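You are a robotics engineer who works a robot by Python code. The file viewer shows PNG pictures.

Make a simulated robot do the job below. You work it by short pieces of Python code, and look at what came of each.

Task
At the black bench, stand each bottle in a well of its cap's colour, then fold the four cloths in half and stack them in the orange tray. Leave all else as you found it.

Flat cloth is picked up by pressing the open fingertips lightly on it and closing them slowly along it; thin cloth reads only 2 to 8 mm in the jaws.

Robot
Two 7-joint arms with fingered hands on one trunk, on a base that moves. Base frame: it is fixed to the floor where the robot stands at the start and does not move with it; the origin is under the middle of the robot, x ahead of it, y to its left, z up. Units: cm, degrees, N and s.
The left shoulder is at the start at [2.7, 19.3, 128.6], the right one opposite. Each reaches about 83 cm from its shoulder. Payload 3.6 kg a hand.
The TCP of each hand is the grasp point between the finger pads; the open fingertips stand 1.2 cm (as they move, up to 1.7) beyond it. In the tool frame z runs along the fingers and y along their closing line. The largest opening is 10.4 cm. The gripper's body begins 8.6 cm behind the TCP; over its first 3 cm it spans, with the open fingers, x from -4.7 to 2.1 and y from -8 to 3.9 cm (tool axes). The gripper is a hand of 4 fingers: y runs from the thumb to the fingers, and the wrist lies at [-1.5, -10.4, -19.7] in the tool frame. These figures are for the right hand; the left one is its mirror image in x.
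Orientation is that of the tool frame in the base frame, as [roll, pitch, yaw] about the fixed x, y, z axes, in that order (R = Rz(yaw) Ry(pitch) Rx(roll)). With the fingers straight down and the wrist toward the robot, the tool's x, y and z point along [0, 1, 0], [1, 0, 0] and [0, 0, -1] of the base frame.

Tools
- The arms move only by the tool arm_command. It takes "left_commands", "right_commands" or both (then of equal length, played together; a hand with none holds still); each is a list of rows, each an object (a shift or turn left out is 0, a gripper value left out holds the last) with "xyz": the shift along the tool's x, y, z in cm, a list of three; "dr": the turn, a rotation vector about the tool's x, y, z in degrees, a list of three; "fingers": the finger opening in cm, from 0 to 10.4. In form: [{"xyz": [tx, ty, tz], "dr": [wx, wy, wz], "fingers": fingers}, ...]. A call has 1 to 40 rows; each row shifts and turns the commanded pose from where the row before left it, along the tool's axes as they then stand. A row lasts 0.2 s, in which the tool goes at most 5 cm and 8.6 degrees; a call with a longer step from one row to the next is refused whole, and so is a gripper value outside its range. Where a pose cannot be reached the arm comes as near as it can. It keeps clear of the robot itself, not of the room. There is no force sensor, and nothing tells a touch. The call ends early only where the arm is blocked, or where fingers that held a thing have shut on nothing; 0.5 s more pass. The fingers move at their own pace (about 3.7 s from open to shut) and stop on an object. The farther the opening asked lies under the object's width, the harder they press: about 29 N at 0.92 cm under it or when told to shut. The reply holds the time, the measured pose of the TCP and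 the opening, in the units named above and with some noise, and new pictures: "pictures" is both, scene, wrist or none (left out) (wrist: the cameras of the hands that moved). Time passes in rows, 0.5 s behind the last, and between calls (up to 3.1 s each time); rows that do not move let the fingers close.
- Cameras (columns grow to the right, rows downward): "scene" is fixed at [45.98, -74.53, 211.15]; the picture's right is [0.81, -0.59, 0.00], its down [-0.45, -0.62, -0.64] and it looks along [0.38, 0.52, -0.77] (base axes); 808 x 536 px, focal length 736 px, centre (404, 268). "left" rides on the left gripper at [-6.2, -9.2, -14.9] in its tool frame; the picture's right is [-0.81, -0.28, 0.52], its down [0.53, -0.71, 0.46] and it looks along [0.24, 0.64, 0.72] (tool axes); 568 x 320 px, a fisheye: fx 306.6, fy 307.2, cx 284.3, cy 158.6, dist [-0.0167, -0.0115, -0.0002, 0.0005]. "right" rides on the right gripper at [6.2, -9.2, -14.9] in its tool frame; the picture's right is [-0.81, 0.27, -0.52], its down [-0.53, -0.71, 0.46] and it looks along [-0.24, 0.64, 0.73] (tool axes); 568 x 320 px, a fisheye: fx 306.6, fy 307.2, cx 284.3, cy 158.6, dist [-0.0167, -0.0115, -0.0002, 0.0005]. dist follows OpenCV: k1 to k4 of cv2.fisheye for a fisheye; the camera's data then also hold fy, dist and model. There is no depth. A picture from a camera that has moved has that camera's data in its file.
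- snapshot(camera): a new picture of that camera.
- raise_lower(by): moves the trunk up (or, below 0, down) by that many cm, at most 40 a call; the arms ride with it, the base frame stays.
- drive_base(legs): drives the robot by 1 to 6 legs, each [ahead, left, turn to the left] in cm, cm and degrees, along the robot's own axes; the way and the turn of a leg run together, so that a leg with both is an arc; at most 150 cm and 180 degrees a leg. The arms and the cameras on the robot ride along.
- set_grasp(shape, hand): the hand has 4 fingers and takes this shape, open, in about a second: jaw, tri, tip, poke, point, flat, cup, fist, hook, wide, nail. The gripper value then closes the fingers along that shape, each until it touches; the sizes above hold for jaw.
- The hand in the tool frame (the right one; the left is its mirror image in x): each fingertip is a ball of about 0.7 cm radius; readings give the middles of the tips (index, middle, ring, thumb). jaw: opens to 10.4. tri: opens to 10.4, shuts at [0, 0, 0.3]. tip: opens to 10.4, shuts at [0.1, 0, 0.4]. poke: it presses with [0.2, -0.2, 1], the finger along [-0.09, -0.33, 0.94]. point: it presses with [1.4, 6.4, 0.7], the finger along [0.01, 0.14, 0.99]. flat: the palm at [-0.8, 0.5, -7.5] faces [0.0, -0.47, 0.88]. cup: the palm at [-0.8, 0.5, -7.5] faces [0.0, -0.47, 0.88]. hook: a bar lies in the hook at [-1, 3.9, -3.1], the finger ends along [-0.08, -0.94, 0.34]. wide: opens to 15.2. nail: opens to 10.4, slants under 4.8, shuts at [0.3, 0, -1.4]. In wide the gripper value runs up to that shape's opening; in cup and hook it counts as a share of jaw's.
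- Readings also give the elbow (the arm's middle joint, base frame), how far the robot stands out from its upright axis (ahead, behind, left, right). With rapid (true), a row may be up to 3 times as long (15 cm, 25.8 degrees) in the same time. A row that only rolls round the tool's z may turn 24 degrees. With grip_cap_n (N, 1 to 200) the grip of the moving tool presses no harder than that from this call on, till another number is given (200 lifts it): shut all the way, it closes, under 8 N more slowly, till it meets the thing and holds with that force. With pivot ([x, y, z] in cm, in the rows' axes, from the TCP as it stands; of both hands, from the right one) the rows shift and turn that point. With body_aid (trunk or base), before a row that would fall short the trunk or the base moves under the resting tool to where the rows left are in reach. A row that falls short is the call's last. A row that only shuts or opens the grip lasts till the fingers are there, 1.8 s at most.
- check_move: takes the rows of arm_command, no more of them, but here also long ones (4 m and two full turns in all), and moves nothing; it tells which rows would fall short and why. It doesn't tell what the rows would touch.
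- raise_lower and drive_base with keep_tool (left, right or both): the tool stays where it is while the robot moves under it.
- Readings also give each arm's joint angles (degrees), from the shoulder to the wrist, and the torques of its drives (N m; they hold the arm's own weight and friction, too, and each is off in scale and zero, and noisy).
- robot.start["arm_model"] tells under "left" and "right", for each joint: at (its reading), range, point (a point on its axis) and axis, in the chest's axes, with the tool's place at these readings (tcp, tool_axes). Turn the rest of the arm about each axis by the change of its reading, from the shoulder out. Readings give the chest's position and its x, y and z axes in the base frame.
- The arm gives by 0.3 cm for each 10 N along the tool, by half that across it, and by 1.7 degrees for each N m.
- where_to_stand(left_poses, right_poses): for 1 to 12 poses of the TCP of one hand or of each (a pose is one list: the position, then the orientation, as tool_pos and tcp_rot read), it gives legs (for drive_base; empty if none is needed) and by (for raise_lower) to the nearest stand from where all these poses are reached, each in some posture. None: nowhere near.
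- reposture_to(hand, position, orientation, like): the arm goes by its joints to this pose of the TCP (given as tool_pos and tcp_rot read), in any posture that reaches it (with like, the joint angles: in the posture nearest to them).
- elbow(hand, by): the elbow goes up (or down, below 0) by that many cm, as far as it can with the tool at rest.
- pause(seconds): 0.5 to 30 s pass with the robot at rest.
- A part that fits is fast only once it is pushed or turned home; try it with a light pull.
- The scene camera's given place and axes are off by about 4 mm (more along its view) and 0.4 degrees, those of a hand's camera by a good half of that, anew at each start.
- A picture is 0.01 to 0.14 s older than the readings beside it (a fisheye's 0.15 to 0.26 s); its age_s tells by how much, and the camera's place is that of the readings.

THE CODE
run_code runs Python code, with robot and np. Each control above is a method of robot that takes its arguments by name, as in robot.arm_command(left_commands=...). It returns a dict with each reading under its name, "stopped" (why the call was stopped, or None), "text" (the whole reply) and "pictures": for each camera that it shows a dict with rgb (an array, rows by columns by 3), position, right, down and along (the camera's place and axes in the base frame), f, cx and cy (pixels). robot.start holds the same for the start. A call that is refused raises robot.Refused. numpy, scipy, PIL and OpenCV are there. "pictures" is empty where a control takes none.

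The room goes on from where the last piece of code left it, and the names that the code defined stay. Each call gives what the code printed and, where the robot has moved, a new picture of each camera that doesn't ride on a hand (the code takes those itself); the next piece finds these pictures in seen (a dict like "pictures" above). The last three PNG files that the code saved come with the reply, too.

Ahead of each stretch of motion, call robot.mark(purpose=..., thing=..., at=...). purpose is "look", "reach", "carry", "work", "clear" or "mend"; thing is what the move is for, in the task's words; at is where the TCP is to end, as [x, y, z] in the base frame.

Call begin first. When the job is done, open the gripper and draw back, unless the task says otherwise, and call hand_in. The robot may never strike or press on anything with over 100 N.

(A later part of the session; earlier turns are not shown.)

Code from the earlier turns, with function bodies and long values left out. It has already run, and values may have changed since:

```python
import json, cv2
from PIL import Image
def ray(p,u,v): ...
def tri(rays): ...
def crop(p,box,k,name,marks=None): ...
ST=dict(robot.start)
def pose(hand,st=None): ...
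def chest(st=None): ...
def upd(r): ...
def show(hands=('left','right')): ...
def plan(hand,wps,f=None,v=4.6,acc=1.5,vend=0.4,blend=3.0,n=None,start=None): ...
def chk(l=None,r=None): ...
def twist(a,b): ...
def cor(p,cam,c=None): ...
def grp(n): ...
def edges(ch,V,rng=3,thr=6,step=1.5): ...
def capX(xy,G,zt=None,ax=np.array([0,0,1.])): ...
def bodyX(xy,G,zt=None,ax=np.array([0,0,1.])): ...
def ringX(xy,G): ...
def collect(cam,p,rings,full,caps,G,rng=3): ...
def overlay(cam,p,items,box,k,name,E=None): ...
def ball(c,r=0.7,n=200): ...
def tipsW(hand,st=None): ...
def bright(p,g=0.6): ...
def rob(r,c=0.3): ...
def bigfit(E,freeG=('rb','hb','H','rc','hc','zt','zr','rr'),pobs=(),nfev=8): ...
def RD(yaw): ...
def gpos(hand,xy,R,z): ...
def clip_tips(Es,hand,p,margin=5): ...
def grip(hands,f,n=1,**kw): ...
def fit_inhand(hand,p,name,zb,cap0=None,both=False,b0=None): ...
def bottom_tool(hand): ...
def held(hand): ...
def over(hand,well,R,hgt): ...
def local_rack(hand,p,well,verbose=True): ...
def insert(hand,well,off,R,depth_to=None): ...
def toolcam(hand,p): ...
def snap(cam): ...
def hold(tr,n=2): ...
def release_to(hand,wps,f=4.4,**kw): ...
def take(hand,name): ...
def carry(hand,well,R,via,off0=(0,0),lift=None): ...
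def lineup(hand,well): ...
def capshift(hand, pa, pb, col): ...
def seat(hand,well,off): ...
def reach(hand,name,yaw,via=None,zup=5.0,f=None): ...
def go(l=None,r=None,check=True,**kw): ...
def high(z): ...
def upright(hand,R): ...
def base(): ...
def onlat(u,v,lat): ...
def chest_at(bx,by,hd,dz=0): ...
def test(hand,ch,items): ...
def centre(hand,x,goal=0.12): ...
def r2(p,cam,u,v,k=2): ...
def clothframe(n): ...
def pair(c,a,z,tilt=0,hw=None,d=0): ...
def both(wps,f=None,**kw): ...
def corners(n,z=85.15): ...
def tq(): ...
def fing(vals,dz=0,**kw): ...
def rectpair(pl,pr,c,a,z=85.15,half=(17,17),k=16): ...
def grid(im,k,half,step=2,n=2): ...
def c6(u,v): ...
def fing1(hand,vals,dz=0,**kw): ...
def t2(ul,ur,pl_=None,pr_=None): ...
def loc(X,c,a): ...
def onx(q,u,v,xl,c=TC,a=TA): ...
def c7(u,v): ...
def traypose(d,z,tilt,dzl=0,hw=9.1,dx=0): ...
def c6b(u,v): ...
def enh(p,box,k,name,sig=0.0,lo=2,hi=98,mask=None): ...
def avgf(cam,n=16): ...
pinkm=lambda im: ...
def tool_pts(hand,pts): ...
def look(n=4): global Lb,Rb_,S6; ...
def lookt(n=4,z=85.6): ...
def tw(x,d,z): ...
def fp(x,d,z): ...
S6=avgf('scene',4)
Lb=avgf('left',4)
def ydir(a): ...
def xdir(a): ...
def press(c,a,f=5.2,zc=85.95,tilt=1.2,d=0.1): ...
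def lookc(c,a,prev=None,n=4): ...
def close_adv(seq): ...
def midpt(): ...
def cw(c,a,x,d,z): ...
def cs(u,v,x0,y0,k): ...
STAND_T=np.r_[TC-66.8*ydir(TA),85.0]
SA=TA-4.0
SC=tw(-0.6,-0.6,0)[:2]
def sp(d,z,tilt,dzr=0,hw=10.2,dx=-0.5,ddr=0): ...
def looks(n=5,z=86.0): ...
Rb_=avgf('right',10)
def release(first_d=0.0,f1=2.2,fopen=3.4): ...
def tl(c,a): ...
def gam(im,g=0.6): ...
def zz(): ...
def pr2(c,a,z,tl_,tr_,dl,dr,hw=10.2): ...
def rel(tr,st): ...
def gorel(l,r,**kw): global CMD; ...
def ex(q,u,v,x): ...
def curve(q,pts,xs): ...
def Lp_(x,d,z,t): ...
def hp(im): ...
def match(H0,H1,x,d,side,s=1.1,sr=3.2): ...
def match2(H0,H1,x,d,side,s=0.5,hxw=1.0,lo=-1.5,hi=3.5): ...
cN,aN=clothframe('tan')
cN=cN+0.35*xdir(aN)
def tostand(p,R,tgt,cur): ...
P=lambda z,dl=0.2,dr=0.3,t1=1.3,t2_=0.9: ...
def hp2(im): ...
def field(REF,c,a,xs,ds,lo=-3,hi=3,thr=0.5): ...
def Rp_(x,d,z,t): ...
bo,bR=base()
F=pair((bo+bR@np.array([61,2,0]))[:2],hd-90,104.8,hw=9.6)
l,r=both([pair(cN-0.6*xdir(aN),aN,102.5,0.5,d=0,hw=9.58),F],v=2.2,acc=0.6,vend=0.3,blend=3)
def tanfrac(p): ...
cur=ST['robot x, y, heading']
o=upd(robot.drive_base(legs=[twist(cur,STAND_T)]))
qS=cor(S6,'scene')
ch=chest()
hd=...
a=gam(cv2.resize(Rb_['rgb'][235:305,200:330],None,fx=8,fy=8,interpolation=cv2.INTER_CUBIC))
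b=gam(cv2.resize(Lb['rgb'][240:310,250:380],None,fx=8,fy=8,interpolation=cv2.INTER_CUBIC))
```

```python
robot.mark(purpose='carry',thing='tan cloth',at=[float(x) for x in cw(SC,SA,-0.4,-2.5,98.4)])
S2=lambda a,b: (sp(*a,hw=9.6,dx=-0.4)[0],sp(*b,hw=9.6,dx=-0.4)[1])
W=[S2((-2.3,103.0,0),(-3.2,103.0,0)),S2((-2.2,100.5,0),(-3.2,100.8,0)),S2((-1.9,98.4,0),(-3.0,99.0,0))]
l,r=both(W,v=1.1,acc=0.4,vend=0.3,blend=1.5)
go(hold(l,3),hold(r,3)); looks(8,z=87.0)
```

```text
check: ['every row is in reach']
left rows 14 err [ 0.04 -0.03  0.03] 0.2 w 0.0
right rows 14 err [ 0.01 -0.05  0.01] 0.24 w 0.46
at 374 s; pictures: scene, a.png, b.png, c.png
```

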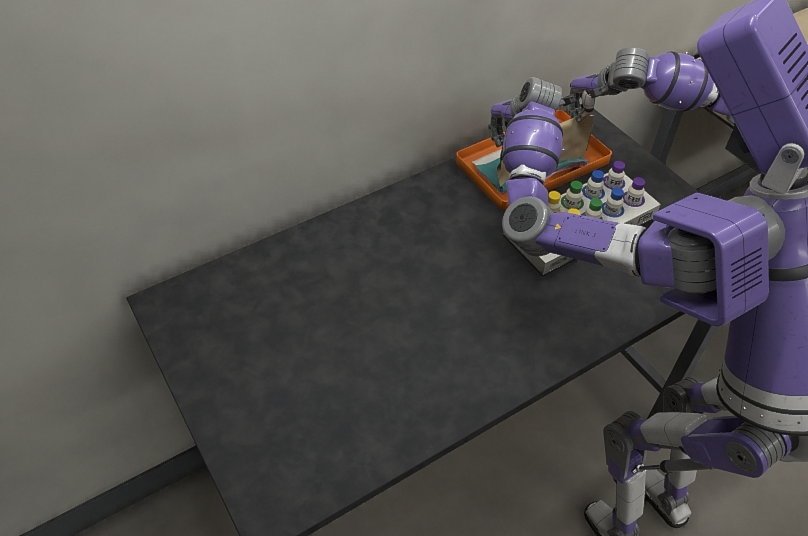

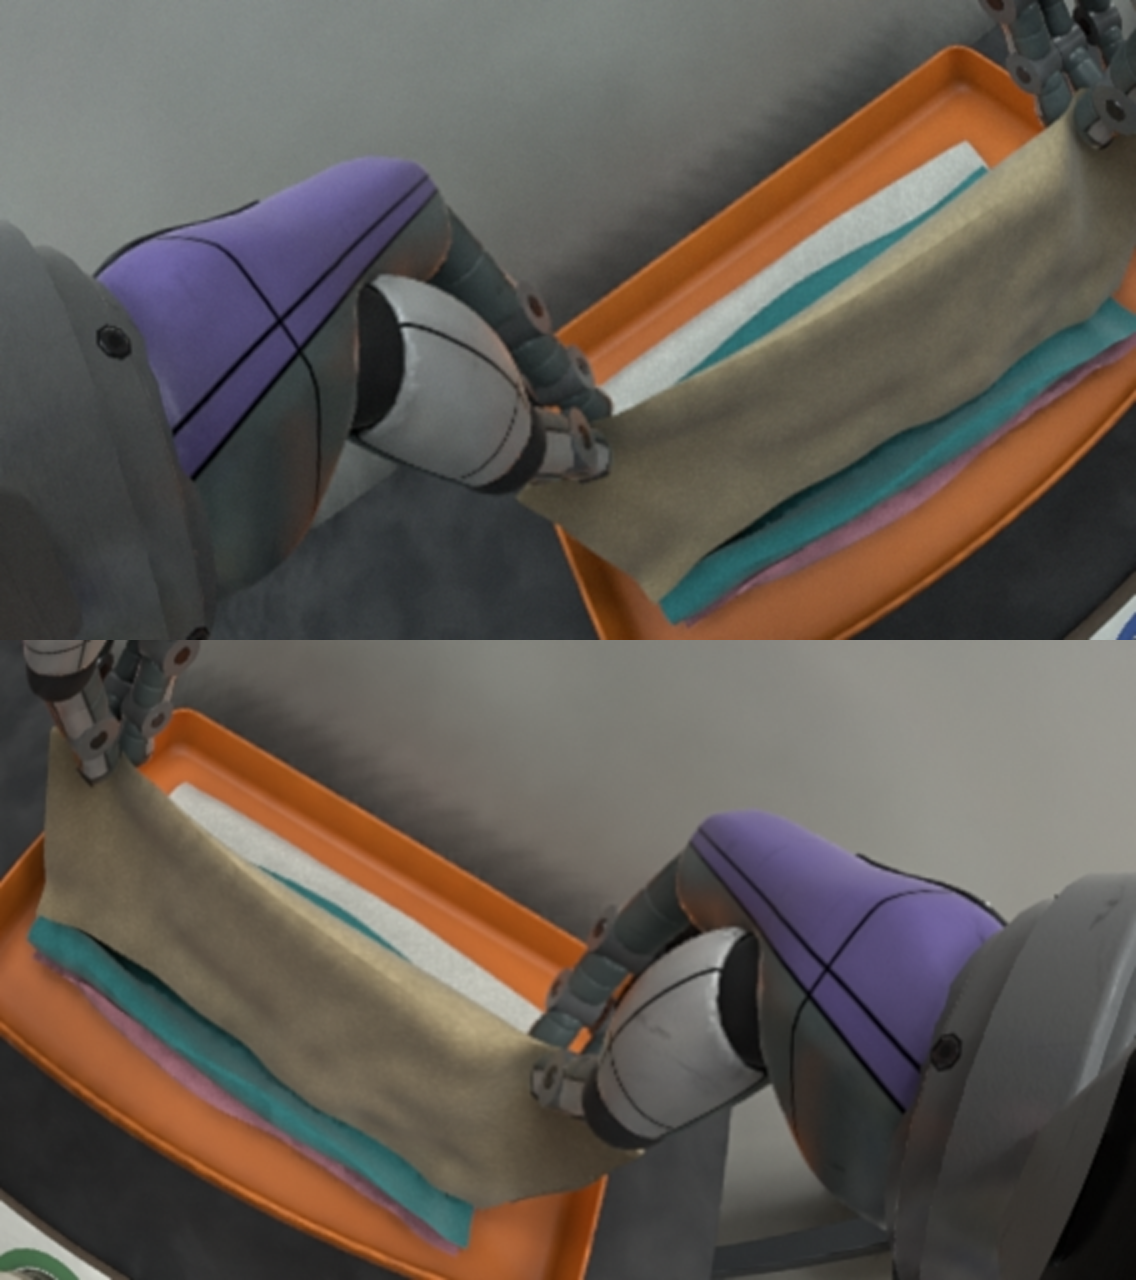

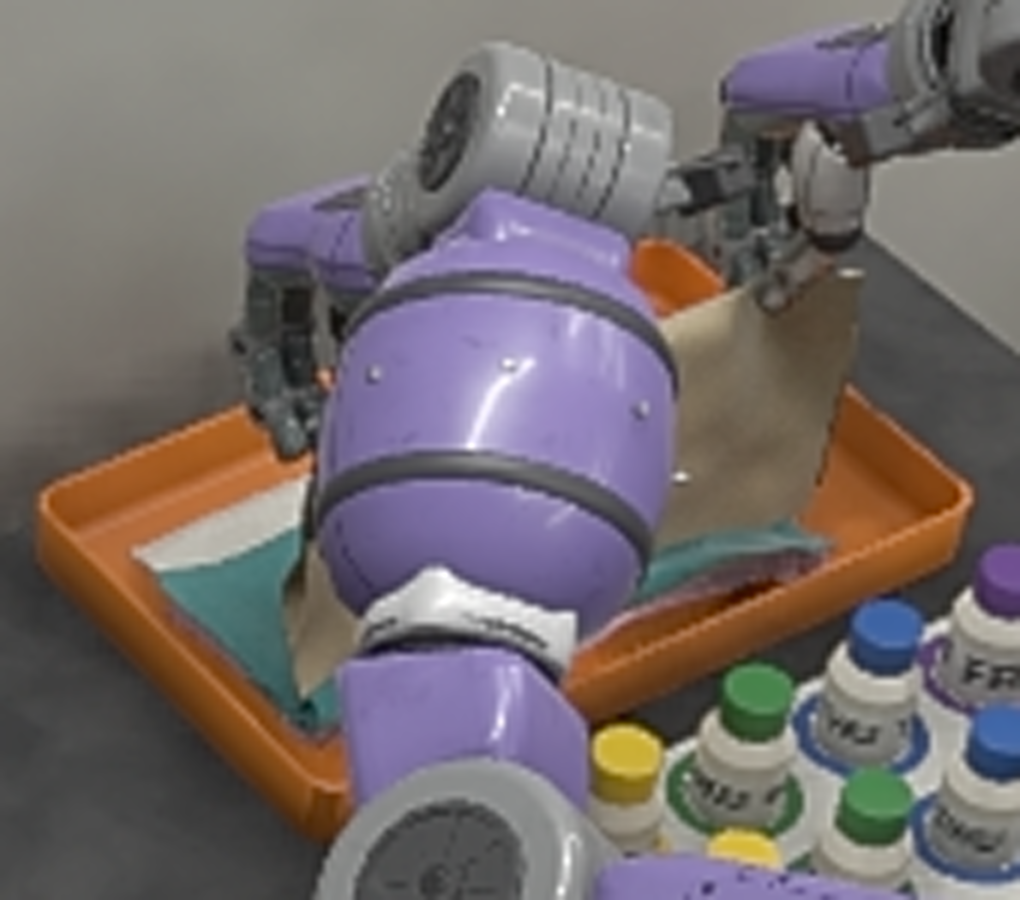

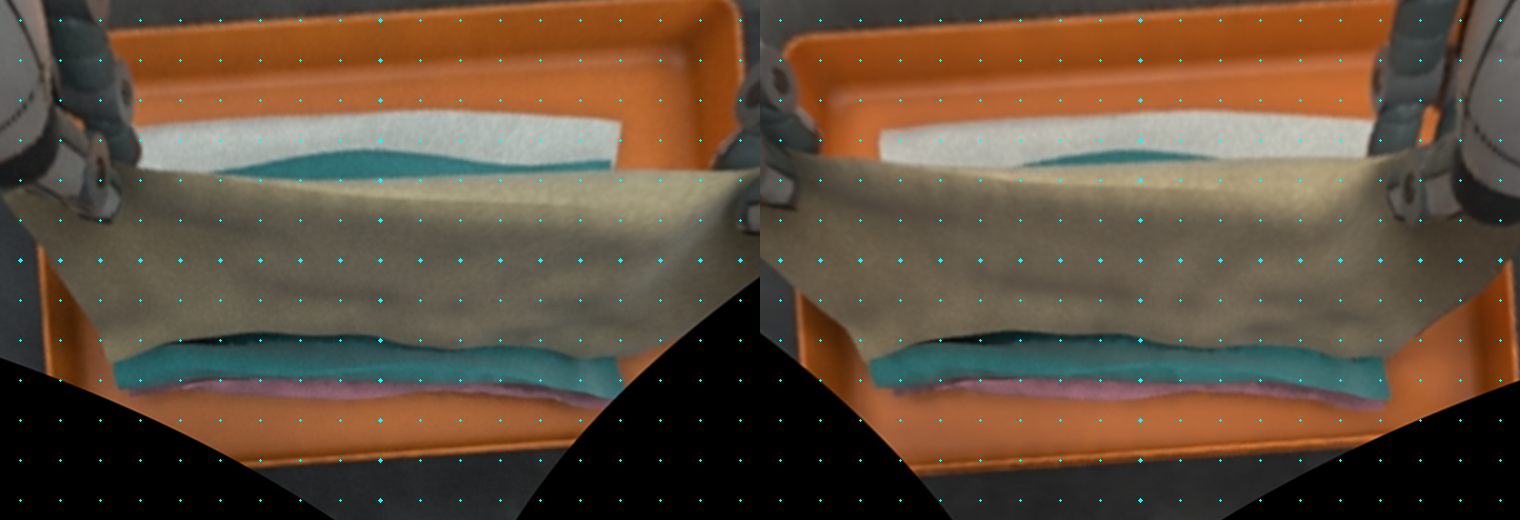

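```python
look(14)
a=gam(cv2.resize(S6['rgb'][150:200,480:530],None,fx=14,fy=14,interpolation=cv2.INTER_CUBIC),0.7)
b=gam(cv2.resize(Rb_['rgb'][115:185,5:105],None,fx=7,fy=7,interpolation=cv2.INTER_CUBIC),0.5)
c=gam(cv2.resize(Lb['rgb'][245:315,300:400],None,fx=7,fy=7,interpolation=cv2.INTER_CUBIC),0.5)
Image.fromarray(np.vstack([a,b,c])).save('b.png')
```

```text
at 374 s; pictures: a.png, b.png
```

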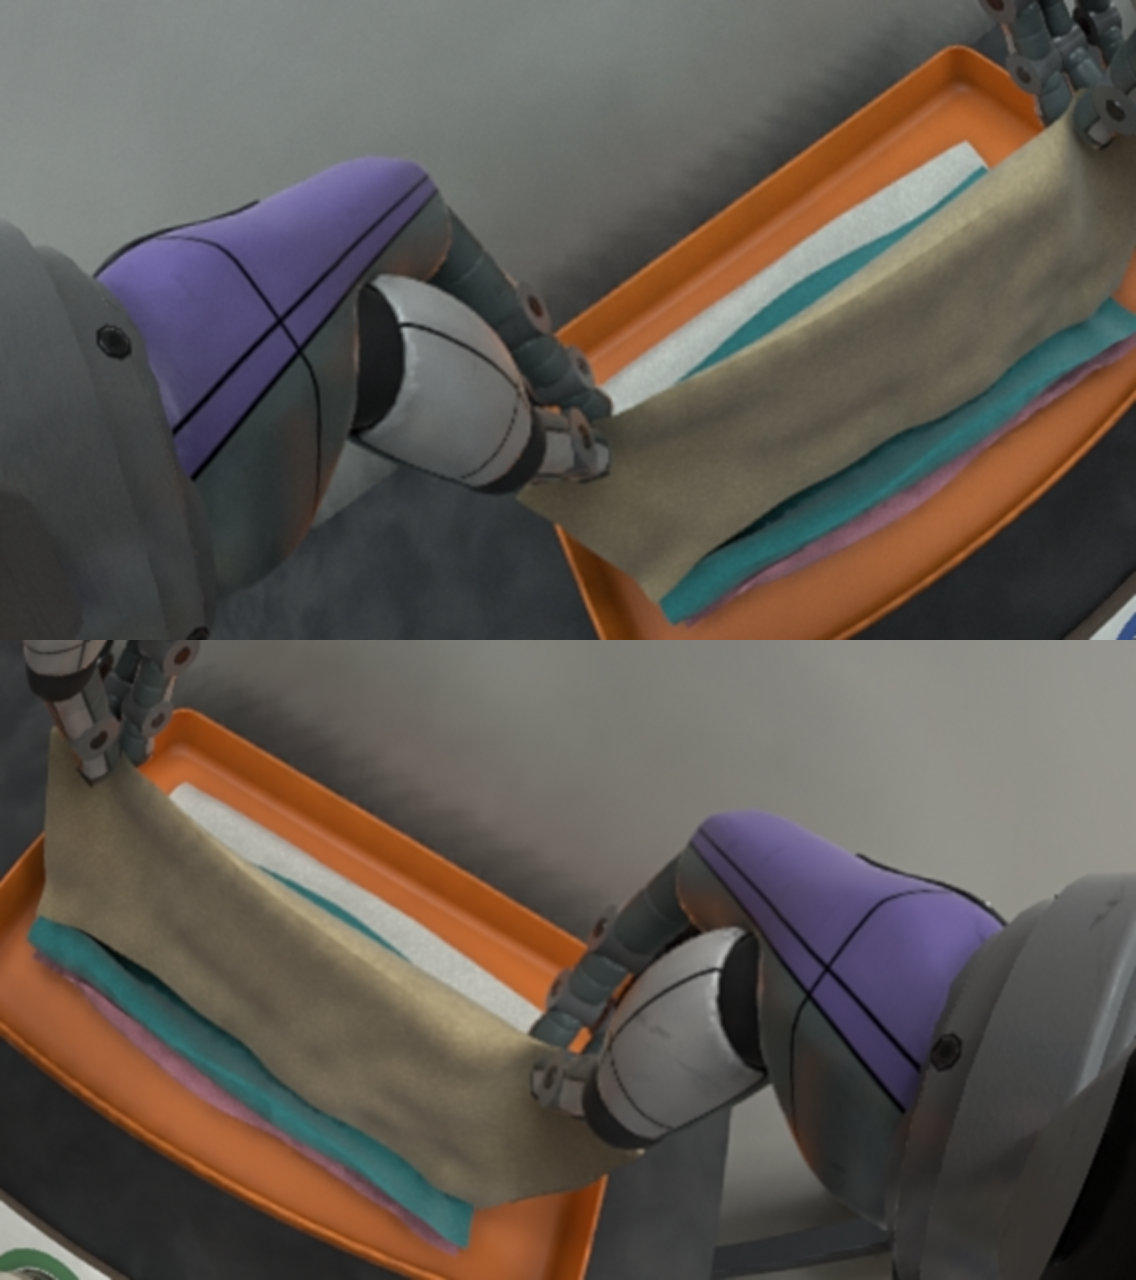

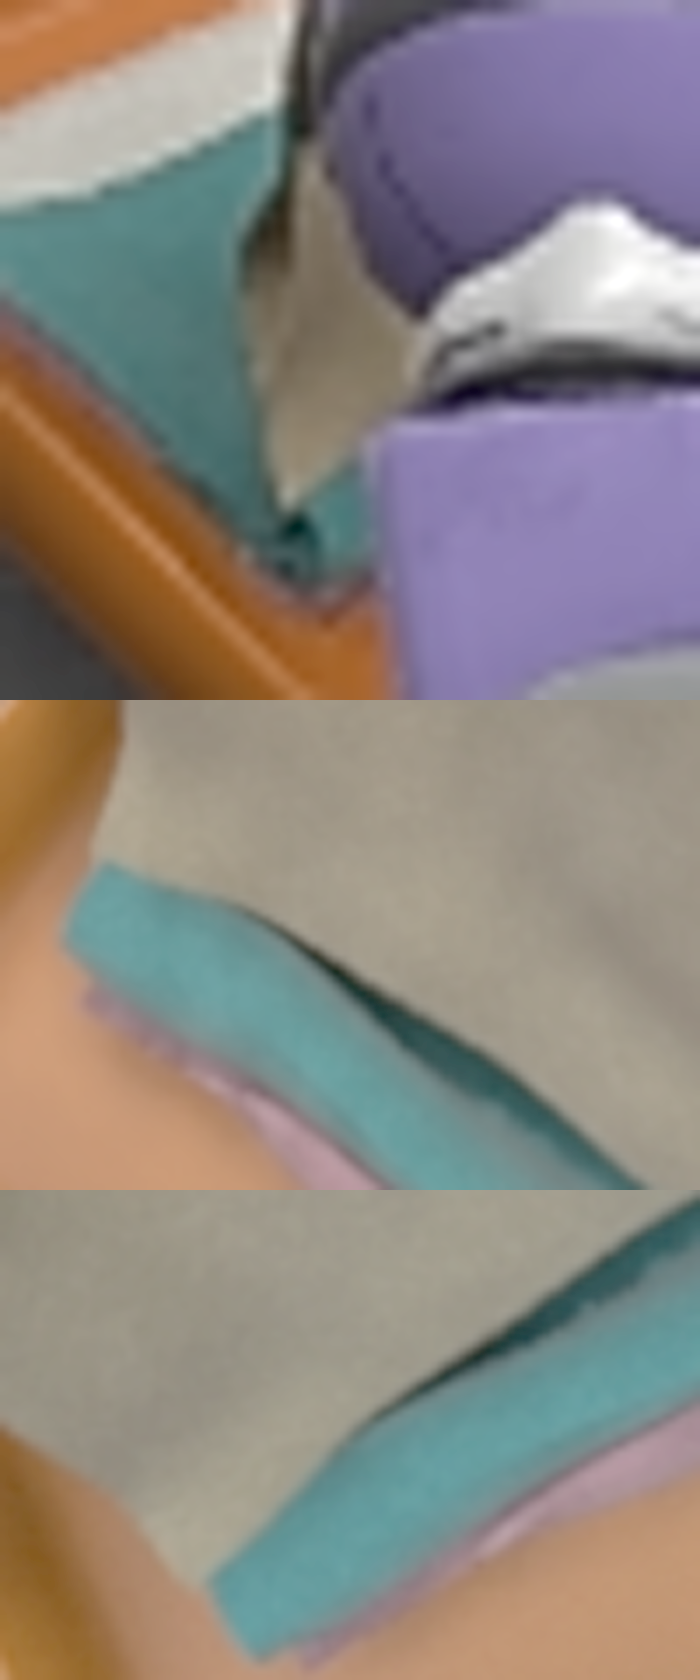

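```python
robot.mark(purpose='work',thing='tan cloth',at=[float(x) for x in cw(SC,SA,-0.4,5.7,89.2)])
PL=[(-1.5,97.7,0),(-0.6,96.6,0),(1.2,94.5,0),(3.1,92.5,0),(4.5,90.6,0),(5.2,89.3,0)]
PR=[(-2.4,98.2,0),(-0.9,97.1,0),(1.4,95.0,0),(3.7,92.7,0),(5.4,90.5,0),(6.2,89.1,0)]
l,r=both([S2(a,b) for a,b in zip(PL,PR)],v=1.2,acc=0.4,vend=0.3,blend=1.0)
go(hold(l,3),hold(r,3)); show(); looks(8,z=87.2)
```

```text
check: ['every row is in reach']
left rows 17 err [-0.03  0.05  0.01] 0.28 w 0.0
right rows 17 err [-0.02  0.05  0.03] 0.44 w 0.46
left [146.71, 26.1, 89.31] [179.8, -0.2, 171.0] w 0.0 q [90.4, 12.5, -51.0, 49.0, 34.6, -61.6, 25.4] el [130.6, -9.9, 108.0]
right [165.84, 24.09, 89.13] [179.9, -0.3, 170.7] w 0.46 q [95.6, 10.1, -65.7, 46.7, 38.0, -61.0, 42.1] el [176.4, -13.4, 110.0]
t 377.7 base [150.68, -47.43, 84.3] chest [151.29, -42.6, 120.46] [0.0878, 0.8965, -0.4343] [-42.8, 10.8] [77.0, 26.0, 32.0, 30.0]
at 378 s; pictures: scene, a.png, b.png, c.png
```

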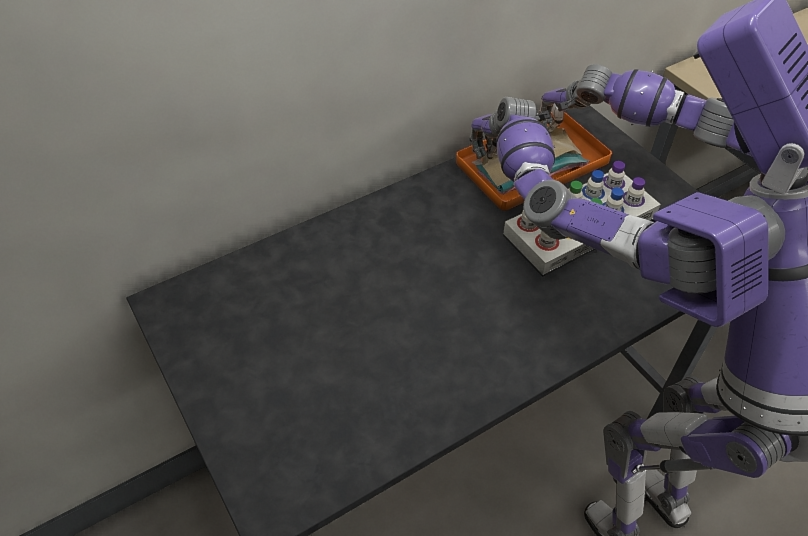

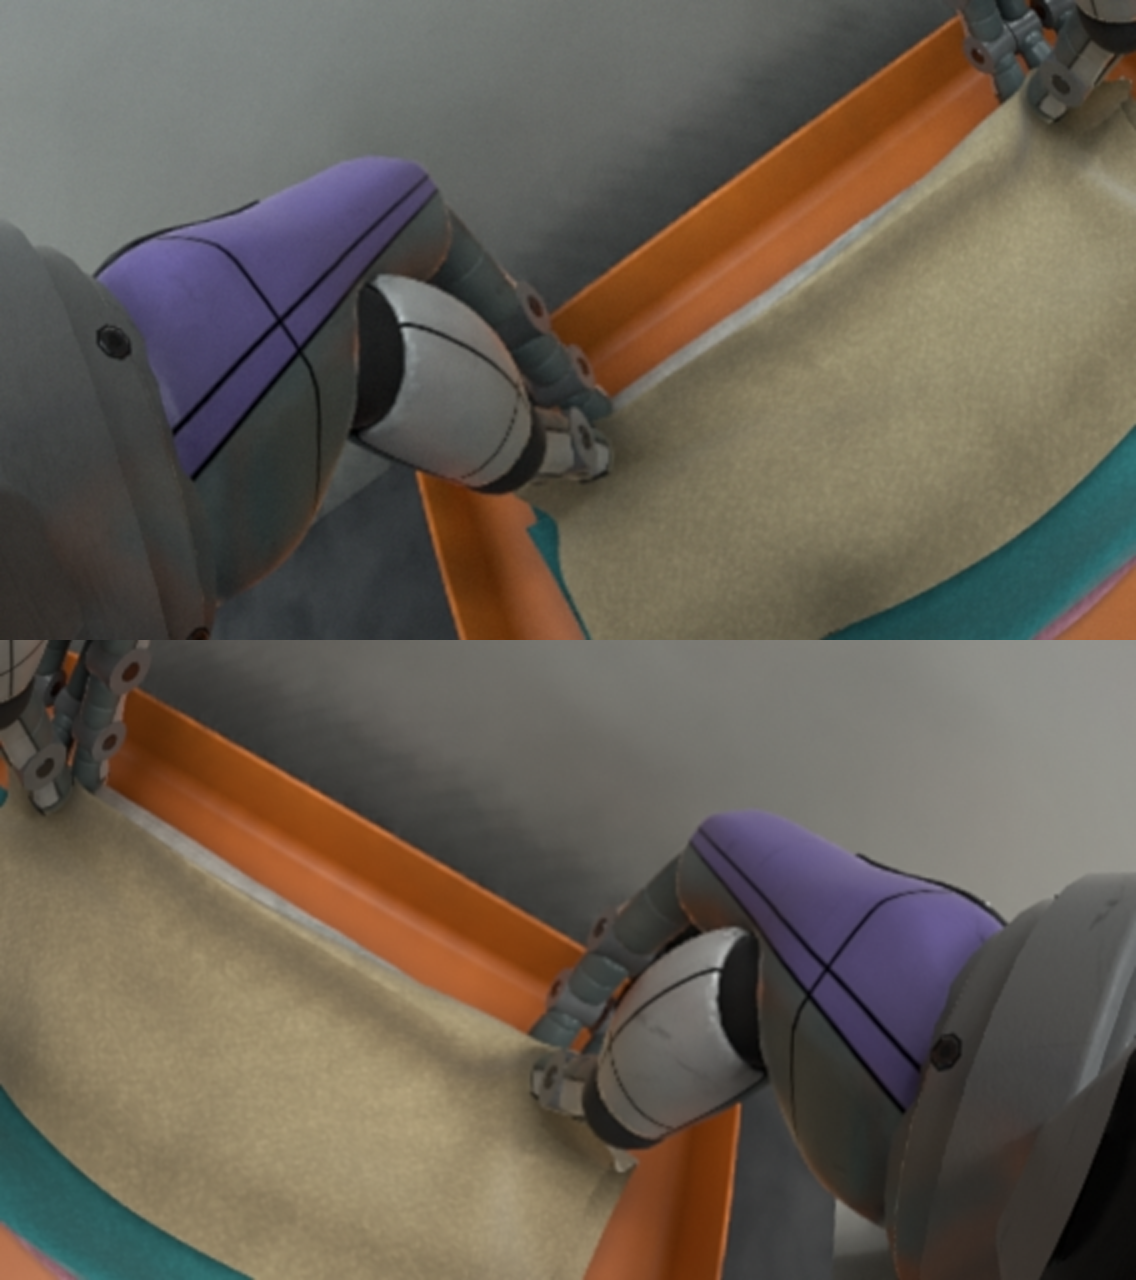

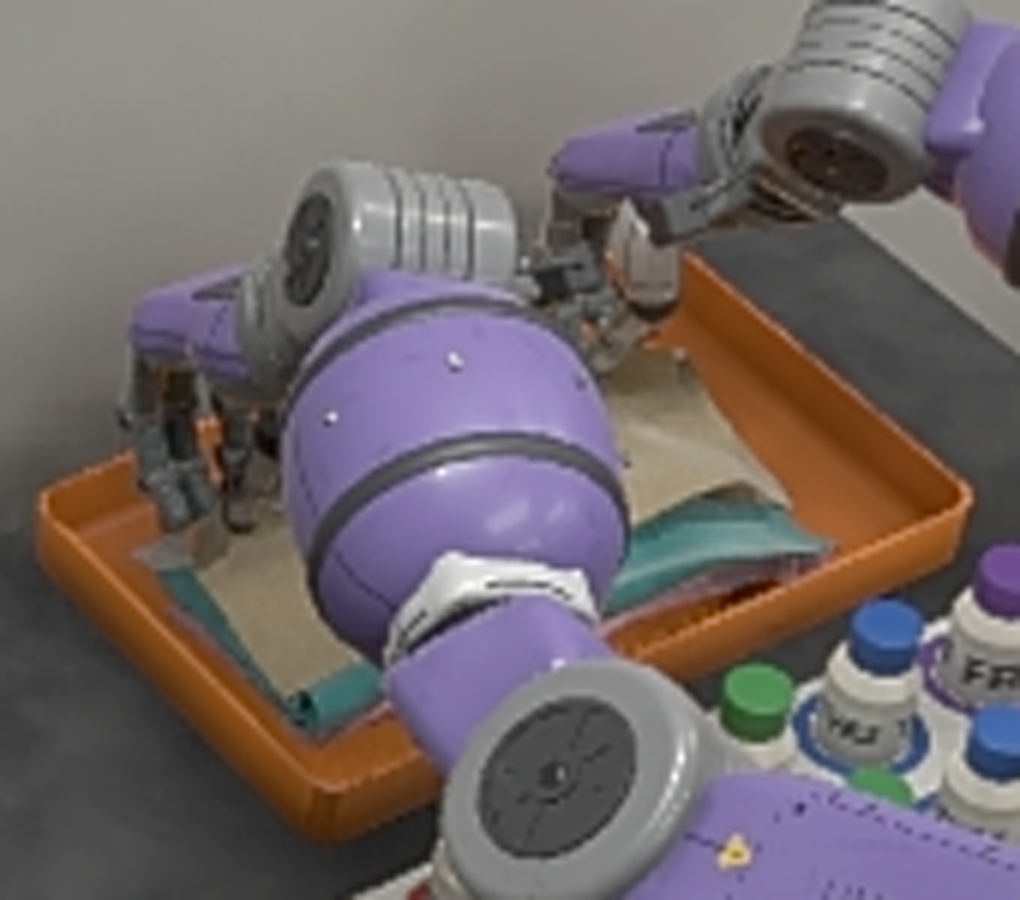

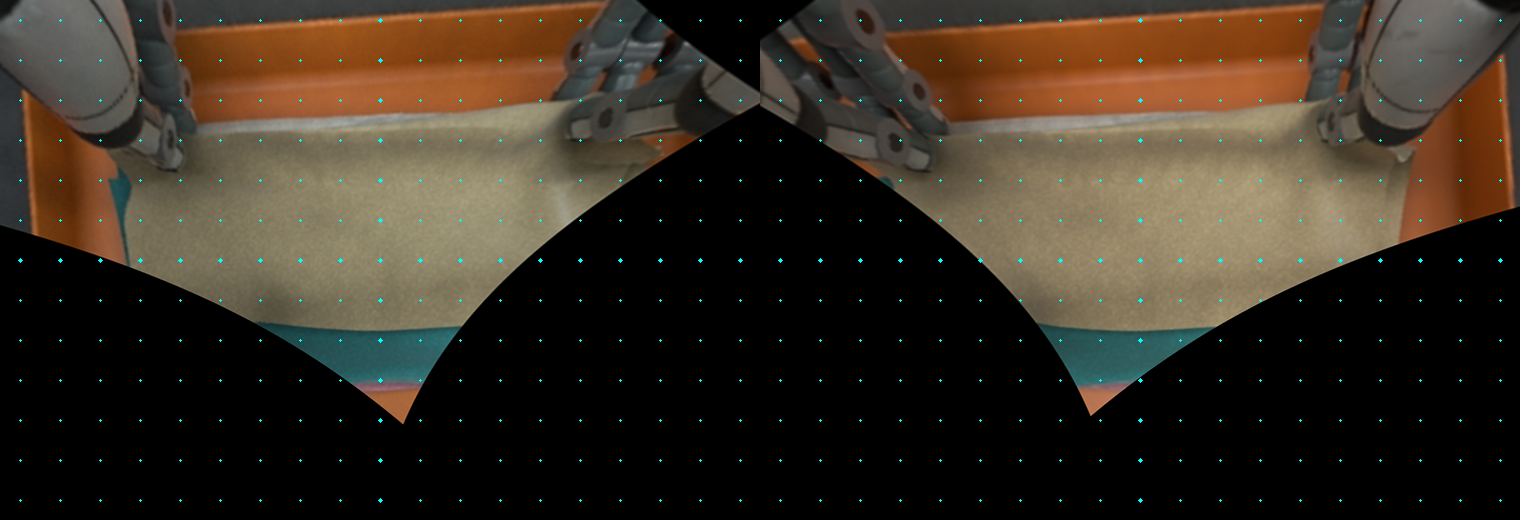

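```python
bo,bR=base(); hd=ST['robot x, y, heading'][2]
F=pair((bo+bR@np.array([60,-0.5,0]))[:2],hd-90,101.0)
robot.mark(purpose='clear',thing='tan cloth',at=[float(x) for x in (F[0][0]+F[1][0])/2])
seq=[((5.5,88.9,0),(6.5,88.8,0),None),((5.6,88.8,0),(6.6,88.7,0),1.6),((5.6,88.8,0),(6.6,88.7,0),None),((6.2,88.9,1),(7.1,88.9,1),None),((6.9,89.3,2),(7.7,89.3,2),None),((7.4,90.2,3),(8.2,90.2,3),None)]
l=[[*S2(a,b)[0],f] for a,b,f in seq]; r=[[*S2(a,b)[1],f] for a,b,f in seq]
mid=S2((7.3,94,2),(8.0,94,2))
n=max(len(plan('left',[mid[0],F[0]],v=4,acc=1.2,blend=2,start=tuple(l[-1][:2]))),len(plan('right',[mid[1],F[1]],v=4,acc=1.2,blend=2,start=tuple(r[-1][:2]))))
l2=plan('left',[mid[0],F[0]],v=4,acc=1.2,blend=2,start=tuple(l[-1][:2]),n=n); r2_=plan('right',[mid[1],F[1]],v=4,acc=1.2,blend=2,start=tuple(r[-1][:2]),n=n)
l2[2][2]=r2_[2][2]=5.5
go(hold(l+l2,3),hold(r+r2_,3)); show(); looks(10,z=87.2)
```

```text
check: ['every row is in reach']
left rows 18 err [-0.01  0.03  0.03] 0.32 w 5.4
right rows 18 err [0.01 0.05 0.  ] 0.1 w 5.28
left [146.98, 13.27, 101.03] [-180.0, -0.1, 174.0] w 5.4 q [88.0, 26.6, -48.6, 98.3, 36.3, -95.3, 46.7] el [122.9, -11.4, 107.8]
right [167.3, 11.26, 101.0] [179.9, 0.0, 174.3] w 5.28 q [97.7, 33.8, -63.2, 98.9, 45.7, -87.6, 55.0] el [188.3, -17.9, 112.4]
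t 381.4 base [150.68, -47.43, 84.3] chest [151.29, -42.61, 120.47] [0.0878, 0.8965, -0.4342] [-42.8, 10.8] [67.0, 26.0, 39.0, 42.0]
at 381 s; pictures: scene, a.png, b.png, c.png
```

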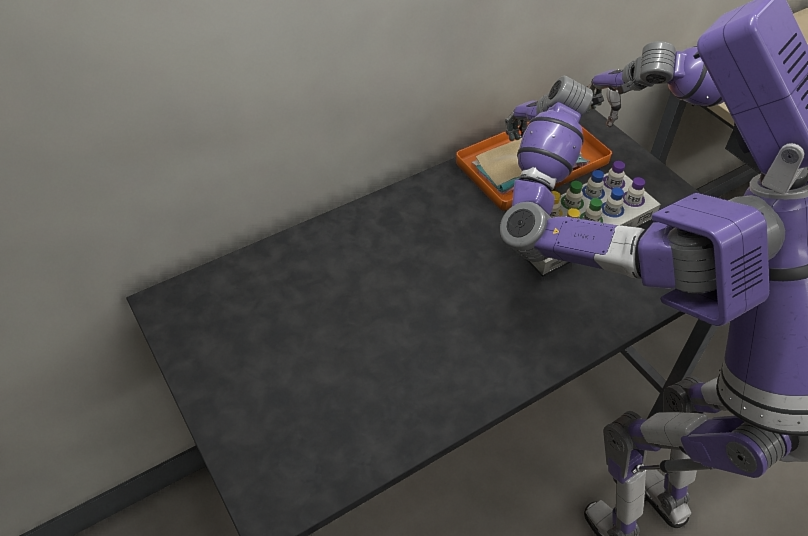

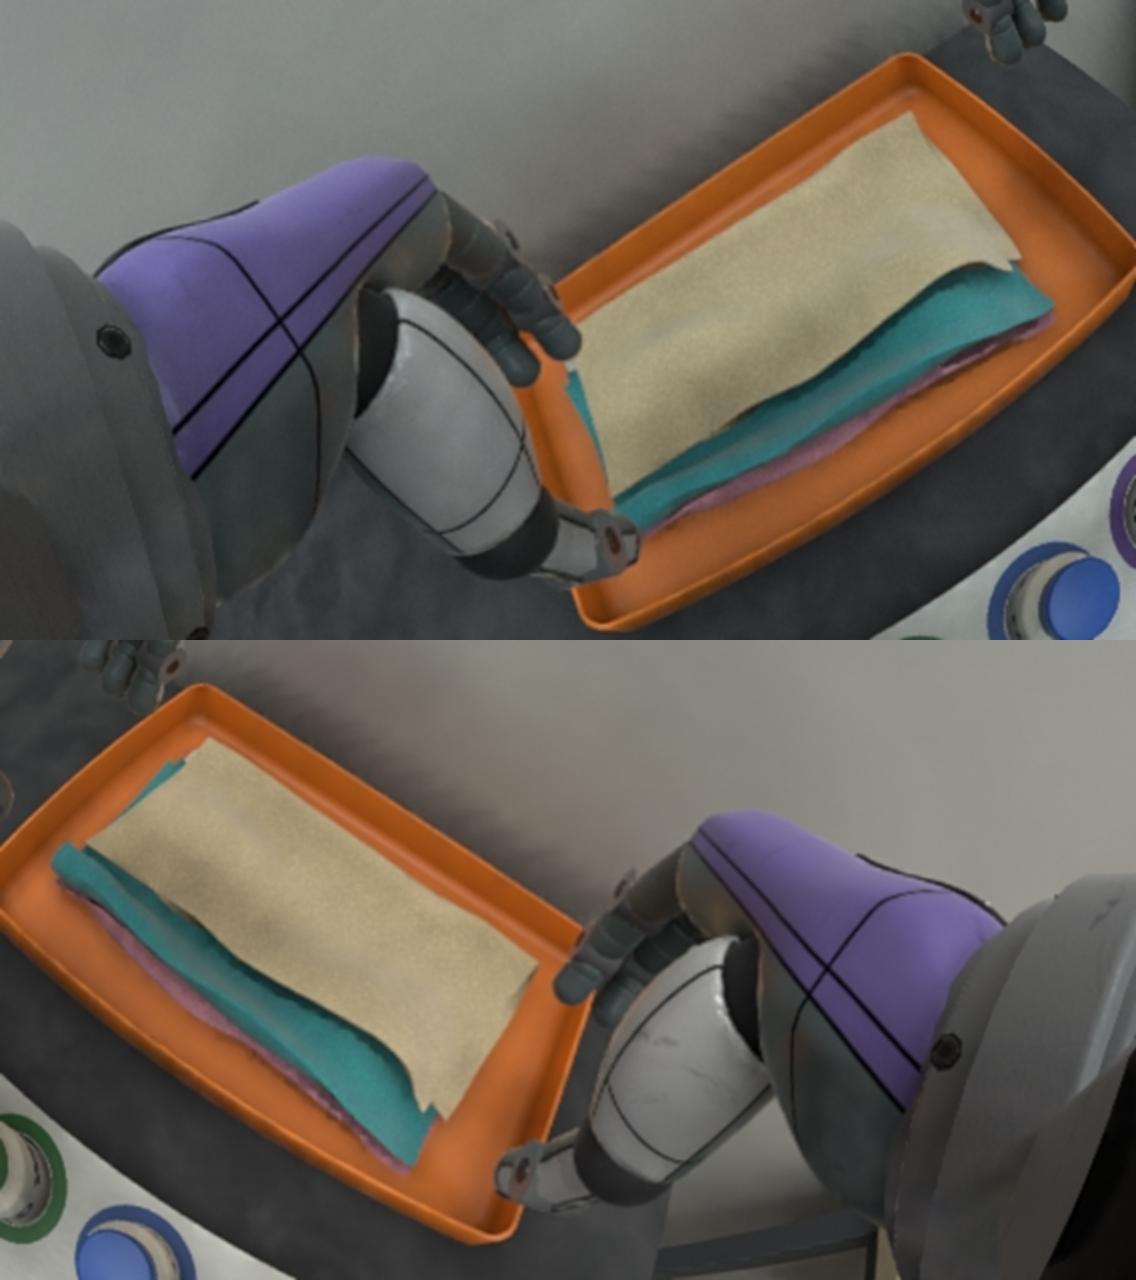

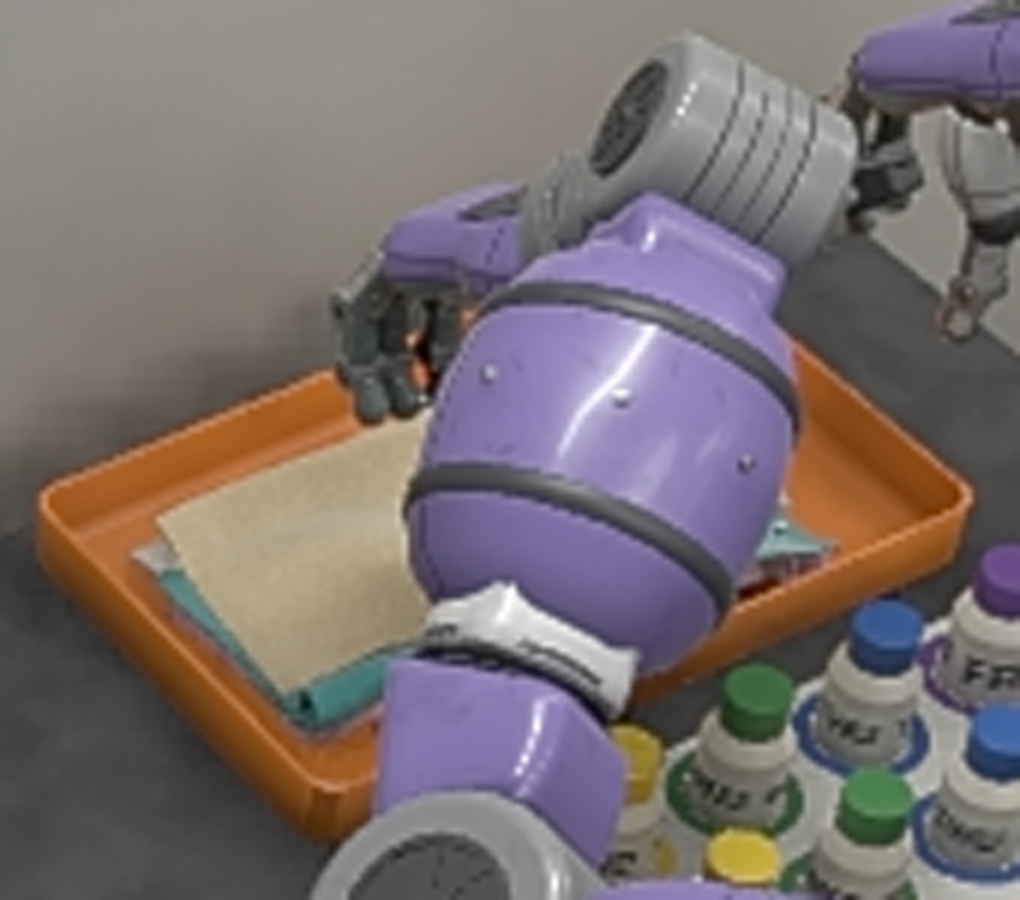

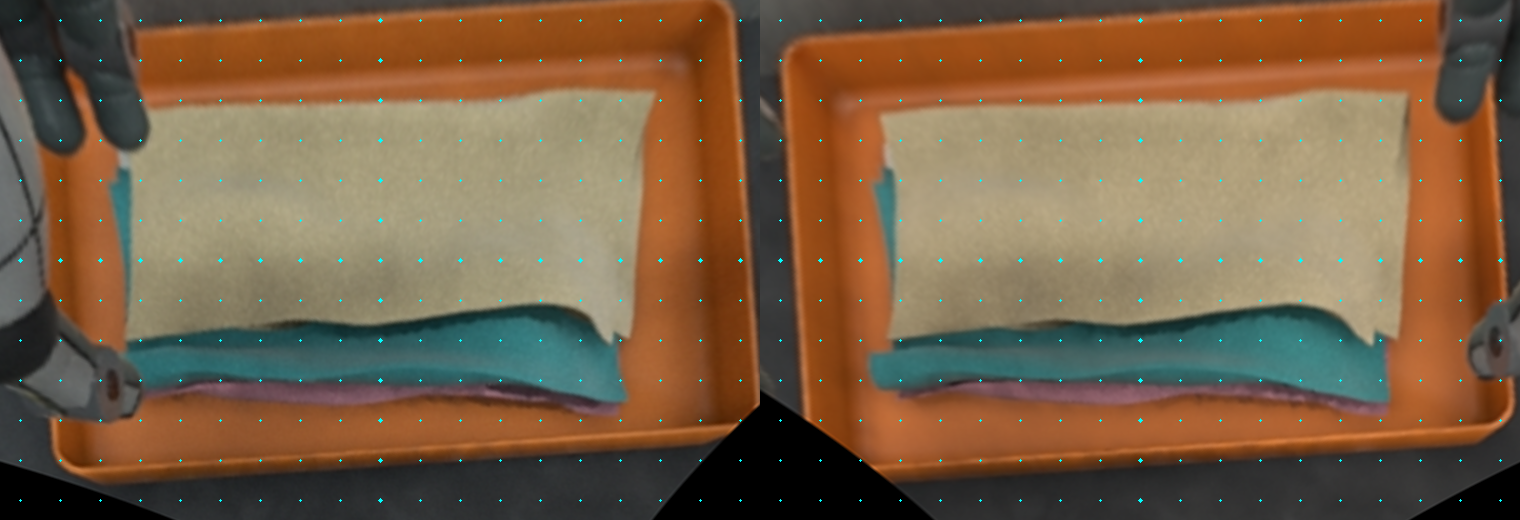

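```python
bo,bR=base(); hd=ST['robot x, y, heading'][2]
F=pair((bo+bR@np.array([38,0,0]))[:2],hd-90,108.0,tilt=15,hw=15)
robot.mark(purpose='clear',thing='tan cloth',at=[float(x) for x in (F[0][0]+F[1][0])/2])
ch=chest()
M=pair((bo+bR@np.array([52,0,0]))[:2],hd-90,106.0,tilt=3,hw=12)
for h,i in(('left',0),('right',1)): test(h,ch,[('mid',*M[i]),('end',*F[i])])
l,r=both([M,F],v=4.4,acc=1.3,blend=5,f=9.0)
print(chk(l,r))
```

```text
left mid z=106 err=0.00 q=[  87   34  -43  121   41 -108   54] elbow=[119. -13. 108.]
  left end z=108 err=6.91 q=[  98   47  -48  141   57 -112   72] elbow=[113. -15. 115.]
  right mid z=106 err=0.00 q=[ 99  42 -59 121  50 -99  64] elbow=[192. -20. 114.]
  right end z=108 err=6.93 q=[118  54 -71 141  63 -99  80] elbow=[196. -25. 121.]
check: ['left hand would fall short: row 7, 8, 9, 10 (row 7: joint 4 at its end (1 is at the shoulder); short by 1.9 cm and 2.0 degrees; the last pose is in reach with the trunk moved by -30.0 cm; with body_aid the robot looks for a place from which the rows are in reach)', 'right hand would fall short: row 7, 8, 9, 10 (row 7: joint 4 at its end (1 is at the shoulder); short by 1.9 cm and 2.0 degrees; the last pose is in reach with the trunk moved by -20.0 cm; with body_aid the robot looks for a place from which the rows are in reach)']
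False
at 381 s; pictures: scene
```

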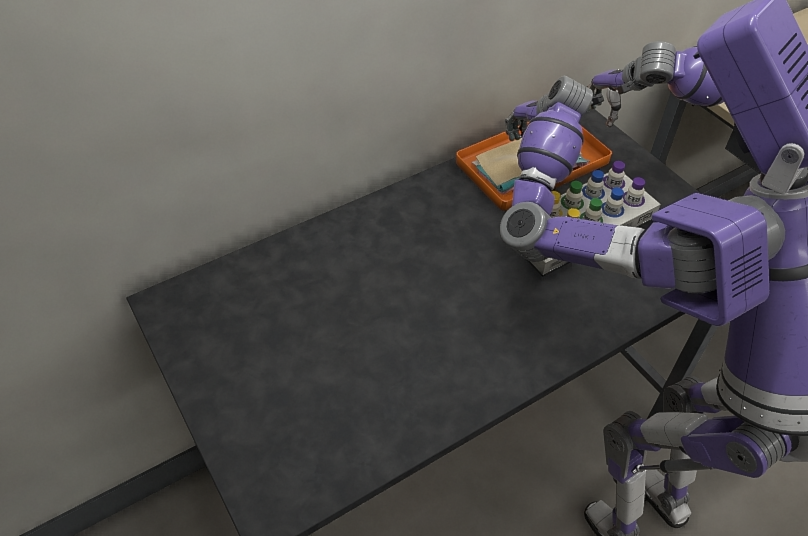

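```python
F=pair((bo+bR@np.array([49,0,0]))[:2],hd-90,109.0,tilt=0,hw=15)
robot.mark(purpose='clear',thing='tan cloth',at=[float(x) for x in (F[0][0]+F[1][0])/2])
for h,i in(('left',0),('right',1)): test(h,ch,[('end',*F[i])])
l,r=both([F],v=4.0,acc=1.3,f=9.0)
if not chk(l,r):
    F=pair((bo+bR@np.array([52,0,0]))[:2],hd-90,109.0,tilt=6,hw=15); l,r=both([F],v=4.0,acc=1.3,f=9.0)
go(hold(l,3),hold(r,3)); show(); look(10); crop(bright(S6,0.8),(440,95,680,285),5,'b.png')
```

```text
left end z=109 err=0.00 q=[  91   40  -40  124   53 -112   56] elbow=[116. -14. 111.]
  right end z=109 err=0.00 q=[ 102   47  -55  124   60 -102   63] elbow=[194. -22. 116.]
check: ['every row is in reach']
check: ['every row is in reach']
left rows 10 err [0.03 0.03 0.02] 0.2 w 8.98
right rows 10 err [-0.   -0.01  0.05] 0.22 w 9.22
left [140.65, 2.85, 109.02] [-180.0, 0.0, 174.5] w 8.98 q [100.0, 46.5, -52.2, 124.1, 59.0, -103.8, 62.0] el [113.6, -14.2, 115.1]
right [170.47, -0.17, 109.05] [-179.8, 0.1, 174.3] w 9.22 q [101.1, 46.8, -53.5, 124.1, 59.7, -103.3, 62.6] el [193.9, -22.1, 115.5]
t 383.5 base [150.68, -47.43, 84.3] chest [151.29, -42.62, 120.51] [0.0879, 0.8968, -0.4335] [-42.8, 10.8] [56.0, 26.0, 48.0, 48.0]
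at 384 s; pictures: scene, a.png, b.png
```

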